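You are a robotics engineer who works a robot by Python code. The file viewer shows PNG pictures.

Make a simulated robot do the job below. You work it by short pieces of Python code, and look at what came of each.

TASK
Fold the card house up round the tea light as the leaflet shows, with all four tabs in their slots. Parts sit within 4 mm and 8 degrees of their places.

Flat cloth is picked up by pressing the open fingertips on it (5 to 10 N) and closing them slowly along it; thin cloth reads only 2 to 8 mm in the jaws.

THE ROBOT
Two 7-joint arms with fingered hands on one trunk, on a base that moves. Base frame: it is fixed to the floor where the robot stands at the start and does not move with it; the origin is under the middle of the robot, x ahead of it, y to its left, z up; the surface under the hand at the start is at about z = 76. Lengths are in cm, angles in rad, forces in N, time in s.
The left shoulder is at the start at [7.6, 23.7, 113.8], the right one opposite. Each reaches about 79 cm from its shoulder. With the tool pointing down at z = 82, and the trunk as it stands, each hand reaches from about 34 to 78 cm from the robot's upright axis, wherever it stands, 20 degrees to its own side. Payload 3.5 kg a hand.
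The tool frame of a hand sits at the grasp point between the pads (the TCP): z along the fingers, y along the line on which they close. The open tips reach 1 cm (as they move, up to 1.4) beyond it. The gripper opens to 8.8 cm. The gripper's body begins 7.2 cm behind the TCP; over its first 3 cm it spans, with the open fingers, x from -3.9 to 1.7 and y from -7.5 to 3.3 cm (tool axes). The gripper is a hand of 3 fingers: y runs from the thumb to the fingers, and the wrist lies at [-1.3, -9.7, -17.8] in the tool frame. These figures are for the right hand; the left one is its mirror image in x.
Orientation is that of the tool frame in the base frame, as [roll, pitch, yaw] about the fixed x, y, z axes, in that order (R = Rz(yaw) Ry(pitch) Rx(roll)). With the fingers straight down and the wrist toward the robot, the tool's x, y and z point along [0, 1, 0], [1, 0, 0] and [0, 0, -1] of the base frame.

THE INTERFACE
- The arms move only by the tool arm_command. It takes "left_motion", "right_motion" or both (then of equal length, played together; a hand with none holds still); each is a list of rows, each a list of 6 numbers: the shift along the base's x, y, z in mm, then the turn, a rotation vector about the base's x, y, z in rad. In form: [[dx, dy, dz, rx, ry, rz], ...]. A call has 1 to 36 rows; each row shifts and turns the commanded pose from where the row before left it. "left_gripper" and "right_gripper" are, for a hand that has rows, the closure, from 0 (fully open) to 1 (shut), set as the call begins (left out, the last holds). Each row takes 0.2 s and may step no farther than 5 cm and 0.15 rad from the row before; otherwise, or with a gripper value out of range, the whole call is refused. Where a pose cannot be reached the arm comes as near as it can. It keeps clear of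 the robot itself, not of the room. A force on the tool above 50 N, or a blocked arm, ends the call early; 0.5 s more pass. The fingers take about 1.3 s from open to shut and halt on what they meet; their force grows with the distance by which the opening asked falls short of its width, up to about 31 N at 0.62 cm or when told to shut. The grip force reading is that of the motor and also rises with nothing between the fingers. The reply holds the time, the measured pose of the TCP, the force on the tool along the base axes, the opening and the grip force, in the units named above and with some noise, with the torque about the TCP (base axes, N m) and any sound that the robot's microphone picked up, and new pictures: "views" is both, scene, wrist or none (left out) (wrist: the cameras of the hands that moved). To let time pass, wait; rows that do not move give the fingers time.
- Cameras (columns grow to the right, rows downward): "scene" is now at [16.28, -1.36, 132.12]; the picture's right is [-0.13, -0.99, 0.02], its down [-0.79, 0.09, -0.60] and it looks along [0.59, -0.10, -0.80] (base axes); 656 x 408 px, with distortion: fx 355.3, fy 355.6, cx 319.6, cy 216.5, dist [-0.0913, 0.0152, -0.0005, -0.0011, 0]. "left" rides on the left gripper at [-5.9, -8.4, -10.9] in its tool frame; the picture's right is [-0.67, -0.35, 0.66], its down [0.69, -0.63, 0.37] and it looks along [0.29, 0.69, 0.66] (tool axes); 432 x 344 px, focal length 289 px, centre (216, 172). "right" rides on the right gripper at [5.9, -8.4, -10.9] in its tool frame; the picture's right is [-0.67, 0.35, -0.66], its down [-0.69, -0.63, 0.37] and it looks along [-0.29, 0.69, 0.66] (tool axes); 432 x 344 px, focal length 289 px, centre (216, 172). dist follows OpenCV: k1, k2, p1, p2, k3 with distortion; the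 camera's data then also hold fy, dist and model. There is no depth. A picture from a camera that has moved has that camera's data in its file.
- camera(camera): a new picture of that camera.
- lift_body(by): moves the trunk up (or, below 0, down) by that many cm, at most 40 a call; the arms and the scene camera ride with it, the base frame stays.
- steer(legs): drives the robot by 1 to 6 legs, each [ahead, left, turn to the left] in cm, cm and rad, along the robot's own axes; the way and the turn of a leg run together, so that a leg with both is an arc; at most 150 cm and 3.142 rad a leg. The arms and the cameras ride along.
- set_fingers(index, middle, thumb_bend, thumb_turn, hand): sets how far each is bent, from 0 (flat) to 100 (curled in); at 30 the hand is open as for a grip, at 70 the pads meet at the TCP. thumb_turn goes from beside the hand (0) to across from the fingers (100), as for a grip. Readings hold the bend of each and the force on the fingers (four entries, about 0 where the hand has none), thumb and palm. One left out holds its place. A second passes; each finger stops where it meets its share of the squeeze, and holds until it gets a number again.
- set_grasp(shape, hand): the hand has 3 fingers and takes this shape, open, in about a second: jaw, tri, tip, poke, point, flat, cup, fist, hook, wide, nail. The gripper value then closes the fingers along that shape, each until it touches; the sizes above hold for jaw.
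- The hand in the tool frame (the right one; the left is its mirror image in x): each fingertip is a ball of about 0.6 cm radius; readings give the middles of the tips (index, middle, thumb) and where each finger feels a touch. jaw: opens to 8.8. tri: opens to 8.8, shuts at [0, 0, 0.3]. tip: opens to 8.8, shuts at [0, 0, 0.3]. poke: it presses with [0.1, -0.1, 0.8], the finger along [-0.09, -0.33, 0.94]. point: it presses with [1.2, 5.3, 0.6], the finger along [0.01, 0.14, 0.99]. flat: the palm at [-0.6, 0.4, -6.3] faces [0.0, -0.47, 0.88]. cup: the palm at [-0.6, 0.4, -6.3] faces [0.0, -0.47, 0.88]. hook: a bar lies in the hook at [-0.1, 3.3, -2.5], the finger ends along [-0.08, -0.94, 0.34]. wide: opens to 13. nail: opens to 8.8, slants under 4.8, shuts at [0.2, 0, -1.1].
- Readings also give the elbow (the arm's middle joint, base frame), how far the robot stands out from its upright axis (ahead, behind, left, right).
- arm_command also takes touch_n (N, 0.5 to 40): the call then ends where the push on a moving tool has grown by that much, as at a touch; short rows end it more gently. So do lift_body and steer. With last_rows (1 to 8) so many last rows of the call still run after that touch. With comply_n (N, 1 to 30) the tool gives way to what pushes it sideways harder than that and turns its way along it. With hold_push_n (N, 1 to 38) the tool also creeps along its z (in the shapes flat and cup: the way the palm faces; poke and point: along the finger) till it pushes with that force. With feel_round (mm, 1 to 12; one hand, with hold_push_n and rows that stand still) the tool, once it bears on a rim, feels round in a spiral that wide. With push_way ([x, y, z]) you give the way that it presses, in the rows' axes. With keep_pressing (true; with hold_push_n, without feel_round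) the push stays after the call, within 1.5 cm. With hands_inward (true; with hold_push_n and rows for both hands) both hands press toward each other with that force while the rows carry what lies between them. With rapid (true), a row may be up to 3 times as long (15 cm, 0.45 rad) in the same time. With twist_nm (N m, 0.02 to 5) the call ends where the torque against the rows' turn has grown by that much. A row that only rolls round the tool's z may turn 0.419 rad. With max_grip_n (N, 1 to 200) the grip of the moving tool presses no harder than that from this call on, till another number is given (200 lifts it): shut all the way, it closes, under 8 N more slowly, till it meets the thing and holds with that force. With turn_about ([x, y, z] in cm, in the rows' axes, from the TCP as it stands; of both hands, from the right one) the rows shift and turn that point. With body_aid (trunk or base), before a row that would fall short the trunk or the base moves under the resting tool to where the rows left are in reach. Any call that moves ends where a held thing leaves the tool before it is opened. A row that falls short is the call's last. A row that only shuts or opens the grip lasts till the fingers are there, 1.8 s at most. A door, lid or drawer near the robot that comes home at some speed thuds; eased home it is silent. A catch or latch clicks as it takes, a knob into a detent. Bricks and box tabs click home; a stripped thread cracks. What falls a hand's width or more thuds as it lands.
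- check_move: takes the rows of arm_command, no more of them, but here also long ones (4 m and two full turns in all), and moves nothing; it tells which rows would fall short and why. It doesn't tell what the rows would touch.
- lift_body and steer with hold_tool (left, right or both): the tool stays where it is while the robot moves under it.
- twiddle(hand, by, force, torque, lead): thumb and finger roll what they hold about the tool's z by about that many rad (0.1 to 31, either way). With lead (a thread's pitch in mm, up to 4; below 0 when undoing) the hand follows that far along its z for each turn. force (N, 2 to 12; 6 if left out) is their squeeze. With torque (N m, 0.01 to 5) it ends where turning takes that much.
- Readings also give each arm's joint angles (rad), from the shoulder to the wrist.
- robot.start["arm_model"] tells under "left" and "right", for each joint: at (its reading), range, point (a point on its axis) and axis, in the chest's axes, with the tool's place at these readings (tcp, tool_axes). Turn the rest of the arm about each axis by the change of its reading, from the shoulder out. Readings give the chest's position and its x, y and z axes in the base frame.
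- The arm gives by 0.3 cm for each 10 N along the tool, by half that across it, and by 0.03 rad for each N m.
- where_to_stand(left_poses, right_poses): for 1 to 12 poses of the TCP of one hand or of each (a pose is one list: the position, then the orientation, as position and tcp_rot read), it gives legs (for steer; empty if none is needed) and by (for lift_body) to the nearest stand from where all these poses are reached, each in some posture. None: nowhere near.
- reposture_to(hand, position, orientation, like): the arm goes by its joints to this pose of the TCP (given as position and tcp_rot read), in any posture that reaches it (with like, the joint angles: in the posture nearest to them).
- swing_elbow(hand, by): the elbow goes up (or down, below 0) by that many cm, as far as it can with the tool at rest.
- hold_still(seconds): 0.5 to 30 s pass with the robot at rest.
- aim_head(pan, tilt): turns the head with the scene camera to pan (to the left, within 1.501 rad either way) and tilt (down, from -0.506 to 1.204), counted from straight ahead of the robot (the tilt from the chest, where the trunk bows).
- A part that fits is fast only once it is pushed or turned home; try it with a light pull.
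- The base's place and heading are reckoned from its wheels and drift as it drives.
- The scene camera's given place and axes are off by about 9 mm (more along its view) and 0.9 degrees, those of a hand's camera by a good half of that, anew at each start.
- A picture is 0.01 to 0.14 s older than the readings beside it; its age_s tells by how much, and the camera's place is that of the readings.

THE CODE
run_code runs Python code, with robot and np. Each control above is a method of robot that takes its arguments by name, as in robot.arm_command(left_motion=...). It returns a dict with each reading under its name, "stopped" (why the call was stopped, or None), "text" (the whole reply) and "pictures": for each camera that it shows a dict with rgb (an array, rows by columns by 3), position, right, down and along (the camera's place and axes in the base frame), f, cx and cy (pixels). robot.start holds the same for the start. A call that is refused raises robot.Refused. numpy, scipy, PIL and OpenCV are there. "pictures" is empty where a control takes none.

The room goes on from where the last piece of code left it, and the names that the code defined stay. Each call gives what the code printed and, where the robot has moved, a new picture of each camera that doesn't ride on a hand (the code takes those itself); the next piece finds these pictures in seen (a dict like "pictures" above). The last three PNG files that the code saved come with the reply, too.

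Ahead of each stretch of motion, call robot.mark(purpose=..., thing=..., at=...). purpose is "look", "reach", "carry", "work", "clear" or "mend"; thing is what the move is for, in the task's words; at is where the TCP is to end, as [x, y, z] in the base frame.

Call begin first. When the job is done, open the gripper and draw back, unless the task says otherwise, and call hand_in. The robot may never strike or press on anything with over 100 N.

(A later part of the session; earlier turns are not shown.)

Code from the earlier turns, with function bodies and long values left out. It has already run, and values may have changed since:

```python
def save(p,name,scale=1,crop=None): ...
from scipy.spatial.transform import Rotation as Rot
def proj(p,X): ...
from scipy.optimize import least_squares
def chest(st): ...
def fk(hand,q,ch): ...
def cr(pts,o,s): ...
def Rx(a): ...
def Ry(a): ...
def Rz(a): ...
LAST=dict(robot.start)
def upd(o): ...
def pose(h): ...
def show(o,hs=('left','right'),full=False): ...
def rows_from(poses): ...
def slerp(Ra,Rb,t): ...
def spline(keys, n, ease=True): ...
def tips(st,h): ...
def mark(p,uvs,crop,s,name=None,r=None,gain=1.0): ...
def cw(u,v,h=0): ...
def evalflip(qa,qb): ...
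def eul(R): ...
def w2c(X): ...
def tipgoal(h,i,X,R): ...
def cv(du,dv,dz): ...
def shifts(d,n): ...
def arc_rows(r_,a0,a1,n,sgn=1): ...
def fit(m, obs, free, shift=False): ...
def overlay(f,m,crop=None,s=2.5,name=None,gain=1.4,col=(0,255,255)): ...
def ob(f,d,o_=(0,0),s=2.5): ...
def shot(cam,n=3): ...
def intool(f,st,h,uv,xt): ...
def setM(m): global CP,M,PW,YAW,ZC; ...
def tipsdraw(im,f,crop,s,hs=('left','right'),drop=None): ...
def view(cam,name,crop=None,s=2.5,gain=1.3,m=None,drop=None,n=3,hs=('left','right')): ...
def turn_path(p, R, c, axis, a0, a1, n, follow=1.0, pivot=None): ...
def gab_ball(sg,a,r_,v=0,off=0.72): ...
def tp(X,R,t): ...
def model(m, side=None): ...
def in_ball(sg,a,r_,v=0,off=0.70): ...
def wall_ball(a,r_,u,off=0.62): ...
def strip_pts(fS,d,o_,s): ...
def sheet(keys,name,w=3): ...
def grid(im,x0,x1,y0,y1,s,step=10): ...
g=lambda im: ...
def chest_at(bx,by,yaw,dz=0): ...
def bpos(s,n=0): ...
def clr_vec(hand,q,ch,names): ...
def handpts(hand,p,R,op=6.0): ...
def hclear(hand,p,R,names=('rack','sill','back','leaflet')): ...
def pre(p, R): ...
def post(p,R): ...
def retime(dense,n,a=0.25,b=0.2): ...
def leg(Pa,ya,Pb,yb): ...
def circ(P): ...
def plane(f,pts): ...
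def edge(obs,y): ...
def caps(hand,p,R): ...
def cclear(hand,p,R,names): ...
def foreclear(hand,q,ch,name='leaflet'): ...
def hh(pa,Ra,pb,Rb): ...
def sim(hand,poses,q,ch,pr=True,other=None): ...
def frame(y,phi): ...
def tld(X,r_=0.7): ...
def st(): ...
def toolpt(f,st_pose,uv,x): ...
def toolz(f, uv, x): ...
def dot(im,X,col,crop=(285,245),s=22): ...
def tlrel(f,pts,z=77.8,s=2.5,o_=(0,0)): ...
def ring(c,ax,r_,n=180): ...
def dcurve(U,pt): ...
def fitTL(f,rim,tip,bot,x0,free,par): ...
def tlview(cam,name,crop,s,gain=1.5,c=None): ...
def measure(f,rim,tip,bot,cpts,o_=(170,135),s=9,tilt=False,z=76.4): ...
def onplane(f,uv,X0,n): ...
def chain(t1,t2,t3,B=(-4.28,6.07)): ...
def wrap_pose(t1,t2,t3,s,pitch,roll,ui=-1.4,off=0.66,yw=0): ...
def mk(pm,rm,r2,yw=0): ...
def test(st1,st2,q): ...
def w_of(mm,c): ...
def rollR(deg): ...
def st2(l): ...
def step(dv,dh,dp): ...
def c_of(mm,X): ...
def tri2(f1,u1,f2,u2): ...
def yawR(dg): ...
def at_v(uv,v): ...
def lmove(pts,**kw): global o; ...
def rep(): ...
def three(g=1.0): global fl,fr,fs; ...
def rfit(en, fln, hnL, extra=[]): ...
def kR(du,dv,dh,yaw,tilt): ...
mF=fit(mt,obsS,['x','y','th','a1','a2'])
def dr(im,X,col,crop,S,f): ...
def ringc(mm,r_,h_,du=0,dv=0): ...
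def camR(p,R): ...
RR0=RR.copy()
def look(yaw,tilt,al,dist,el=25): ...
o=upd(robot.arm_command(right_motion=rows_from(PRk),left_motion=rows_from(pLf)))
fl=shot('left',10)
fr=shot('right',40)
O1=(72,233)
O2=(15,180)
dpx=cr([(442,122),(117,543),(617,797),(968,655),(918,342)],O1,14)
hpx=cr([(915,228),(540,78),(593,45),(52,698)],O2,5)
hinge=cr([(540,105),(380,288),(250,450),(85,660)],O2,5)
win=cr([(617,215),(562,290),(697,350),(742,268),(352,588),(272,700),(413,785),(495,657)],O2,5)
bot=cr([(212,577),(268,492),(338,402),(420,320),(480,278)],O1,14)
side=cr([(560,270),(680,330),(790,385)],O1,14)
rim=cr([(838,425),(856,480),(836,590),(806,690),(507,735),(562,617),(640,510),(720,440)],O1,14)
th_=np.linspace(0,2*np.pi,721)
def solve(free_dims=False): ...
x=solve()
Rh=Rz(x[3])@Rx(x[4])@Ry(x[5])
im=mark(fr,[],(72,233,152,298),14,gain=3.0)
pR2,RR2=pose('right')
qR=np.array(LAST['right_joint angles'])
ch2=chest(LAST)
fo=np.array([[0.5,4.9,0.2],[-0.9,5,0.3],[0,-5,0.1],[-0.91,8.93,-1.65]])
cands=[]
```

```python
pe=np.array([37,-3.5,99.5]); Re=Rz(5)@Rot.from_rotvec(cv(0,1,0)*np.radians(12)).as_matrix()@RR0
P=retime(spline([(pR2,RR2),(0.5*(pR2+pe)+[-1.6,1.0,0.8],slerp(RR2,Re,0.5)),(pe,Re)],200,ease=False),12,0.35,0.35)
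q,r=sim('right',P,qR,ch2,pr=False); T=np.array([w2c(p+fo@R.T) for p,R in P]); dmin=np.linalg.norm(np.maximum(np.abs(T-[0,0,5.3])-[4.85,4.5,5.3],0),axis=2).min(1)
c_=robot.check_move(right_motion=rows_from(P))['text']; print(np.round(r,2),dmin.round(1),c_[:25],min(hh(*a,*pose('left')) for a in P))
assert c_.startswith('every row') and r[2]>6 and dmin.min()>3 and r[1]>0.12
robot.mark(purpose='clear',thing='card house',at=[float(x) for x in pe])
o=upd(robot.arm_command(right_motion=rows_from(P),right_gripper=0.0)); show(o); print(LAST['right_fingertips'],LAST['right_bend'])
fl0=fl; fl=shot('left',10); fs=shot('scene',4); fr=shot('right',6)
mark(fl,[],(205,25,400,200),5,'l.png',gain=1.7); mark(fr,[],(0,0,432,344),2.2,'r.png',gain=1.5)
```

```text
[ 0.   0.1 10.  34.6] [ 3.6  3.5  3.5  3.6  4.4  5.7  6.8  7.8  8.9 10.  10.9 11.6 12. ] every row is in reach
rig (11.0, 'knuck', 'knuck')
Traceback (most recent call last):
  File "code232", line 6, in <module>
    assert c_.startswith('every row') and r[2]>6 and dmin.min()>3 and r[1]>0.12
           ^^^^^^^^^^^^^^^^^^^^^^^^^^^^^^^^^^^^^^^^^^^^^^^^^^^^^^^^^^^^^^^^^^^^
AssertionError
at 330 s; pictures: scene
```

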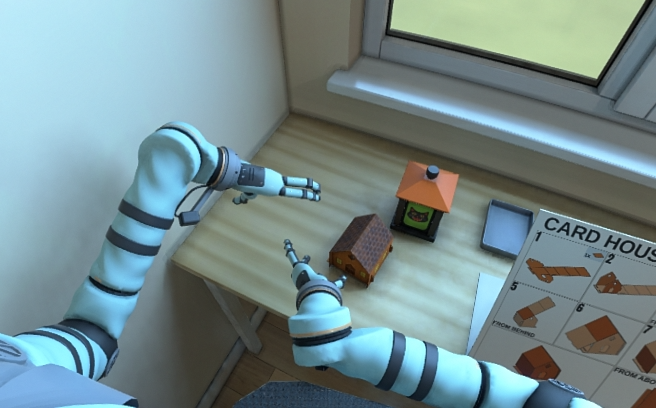

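```python
pe=np.array([38.5,-1.5,99.5]); Re=Rz(3)@Rot.from_rotvec(cv(0,1,0)*np.radians(12)).as_matrix()@RR0
P=retime(spline([(pR2,RR2),(0.5*(pR2+pe)+[-1.6,1.0,0.8],slerp(RR2,Re,0.5)),(pe,Re)],200,ease=False),12,0.35,0.35)
q,r=sim('right',P,qR,ch2,pr=False); T=np.array([w2c(p+fo@R.T) for p,R in P]); dmin=np.linalg.norm(np.maximum(np.abs(T-[0,0,5.3])-[4.85,4.5,5.3],0),axis=2).min(1)
dl=min(np.linalg.norm(x-y) for p,R in P for x in p+fo@R.T for y in tips(LAST,'left'))
c_=robot.check_move(right_motion=rows_from(P))['text']; print(np.round(r,2),dmin.round(1),c_[:25],min(hh(*a,*pose('left')) for a in P),dl)
assert c_.startswith('every row') and r[2]>6 and dmin.min()>3 and r[1]>0.12 and dl>3.5
robot.mark(purpose='clear',thing='card house',at=[float(x) for x in pe])
o=upd(robot.arm_command(right_motion=rows_from(P),right_gripper=0.0)); show(o); print(LAST['right_fingertips'],LAST['right_bend'])
fl0=fl; fl=shot('left',10); fs=shot('scene',4); fr=shot('right',6)
mark(fl,[],(205,25,400,200),5,'l.png',gain=1.7); mark(fr,[],(0,0,432,344),2.2,'r.png',gain=1.5)
```

```text
[ 0.    0.19  9.5  34.6 ] [ 3.6  3.5  3.5  3.4  4.1  5.2  6.4  7.5  8.6  9.8 10.7 11.4 11.8] every row is in reach
rig (10.5, 'knuck', 'knuck') 6.708489605929485
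t 333.1 stopped None
left pos [42.21, 19.48, 92.38] rot [3.0, -0.346, 0.348] F [-0.5, 0.3, -0.4] open 12.96 grip 0.1 ff [0.1, 0.0, 0.0, 0.1, 0.0, 0.0] elbow [8.36, 32.8, 95.68] q [0.246, 0.471, 0.031, 1.988, 1.571, -1.705, -0.539]
right pos [38.28, -1.49, 99.39] rot [-3.021, 0.969, -3.046] F [-0.7, 0.6, 0.3] open 8.23 grip 0.1 ff [0.1, 0.1, 0.1, 0.1, 0.0, 0.0] elbow [26.32, -38.04, 102.45] q [0.778, 0.539, -1.066, 2.327, 0.55, -1.566, 0.178]
  | right joints allow a turn about the tool's z of: [1.745, -3.316]
[[0.48, 4.76, 0.32], [-0.88, 5.09, 0.34], [0.03, -4.97, 0.03]] [31.0, 30.0, 34.0, 97.0]
at 333 s; pictures: scene, l.png, r.png
```

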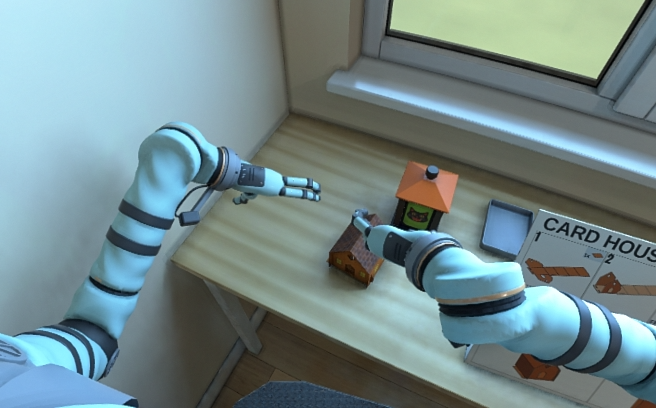

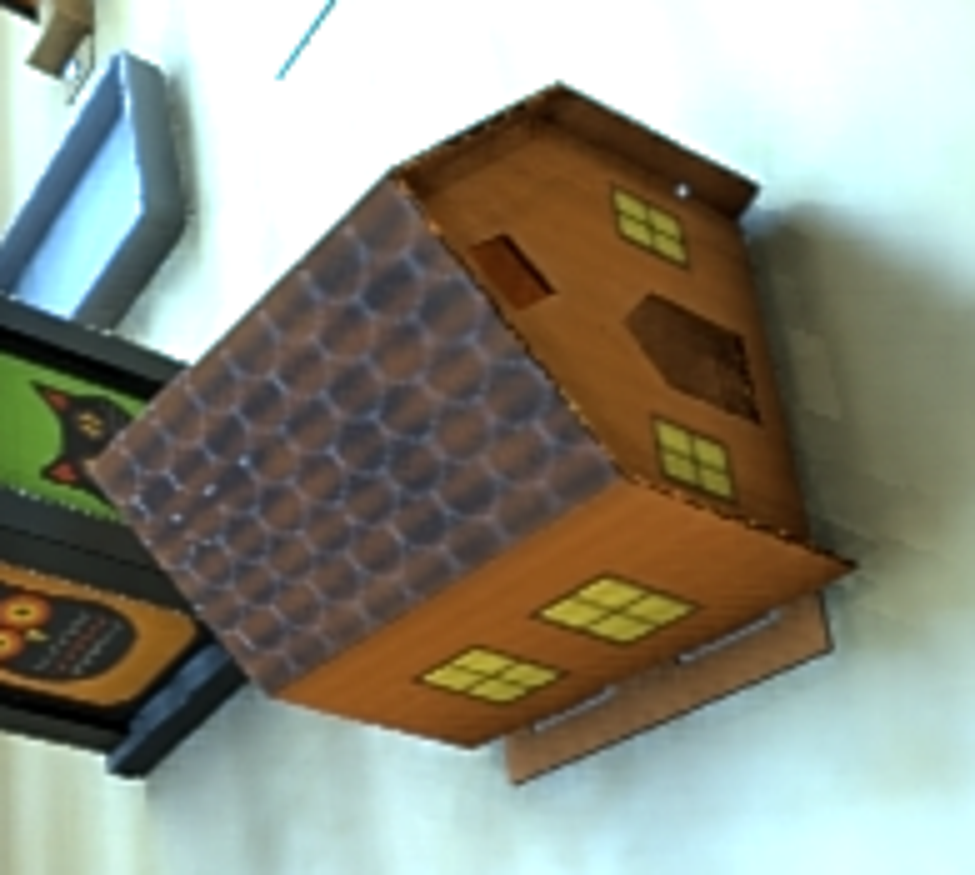

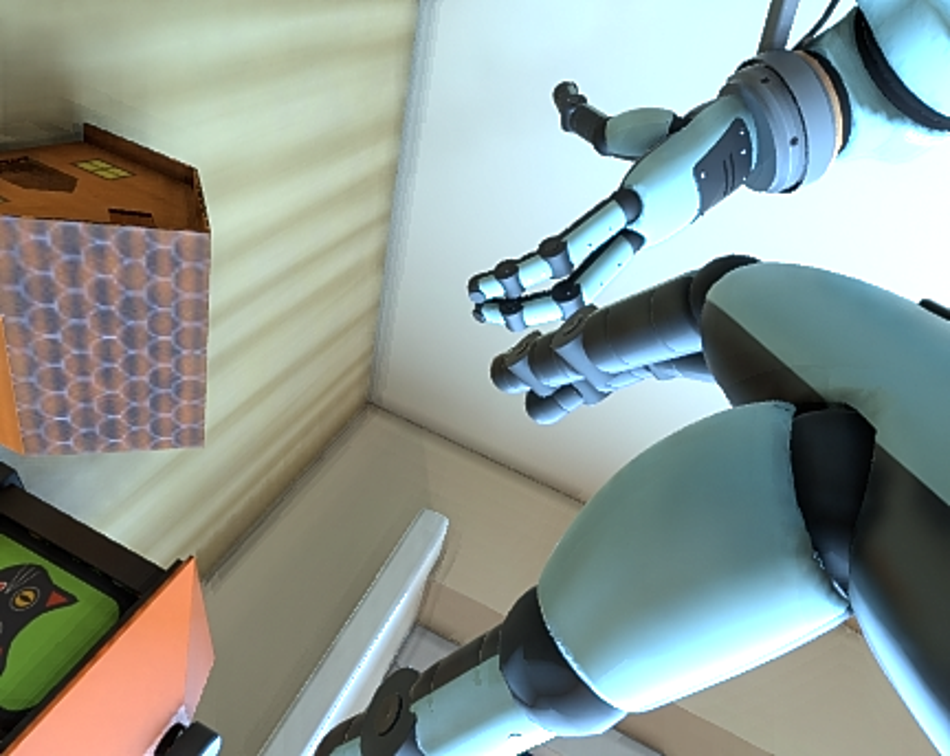

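Request:
hand_in()

```text
Handed in.
```

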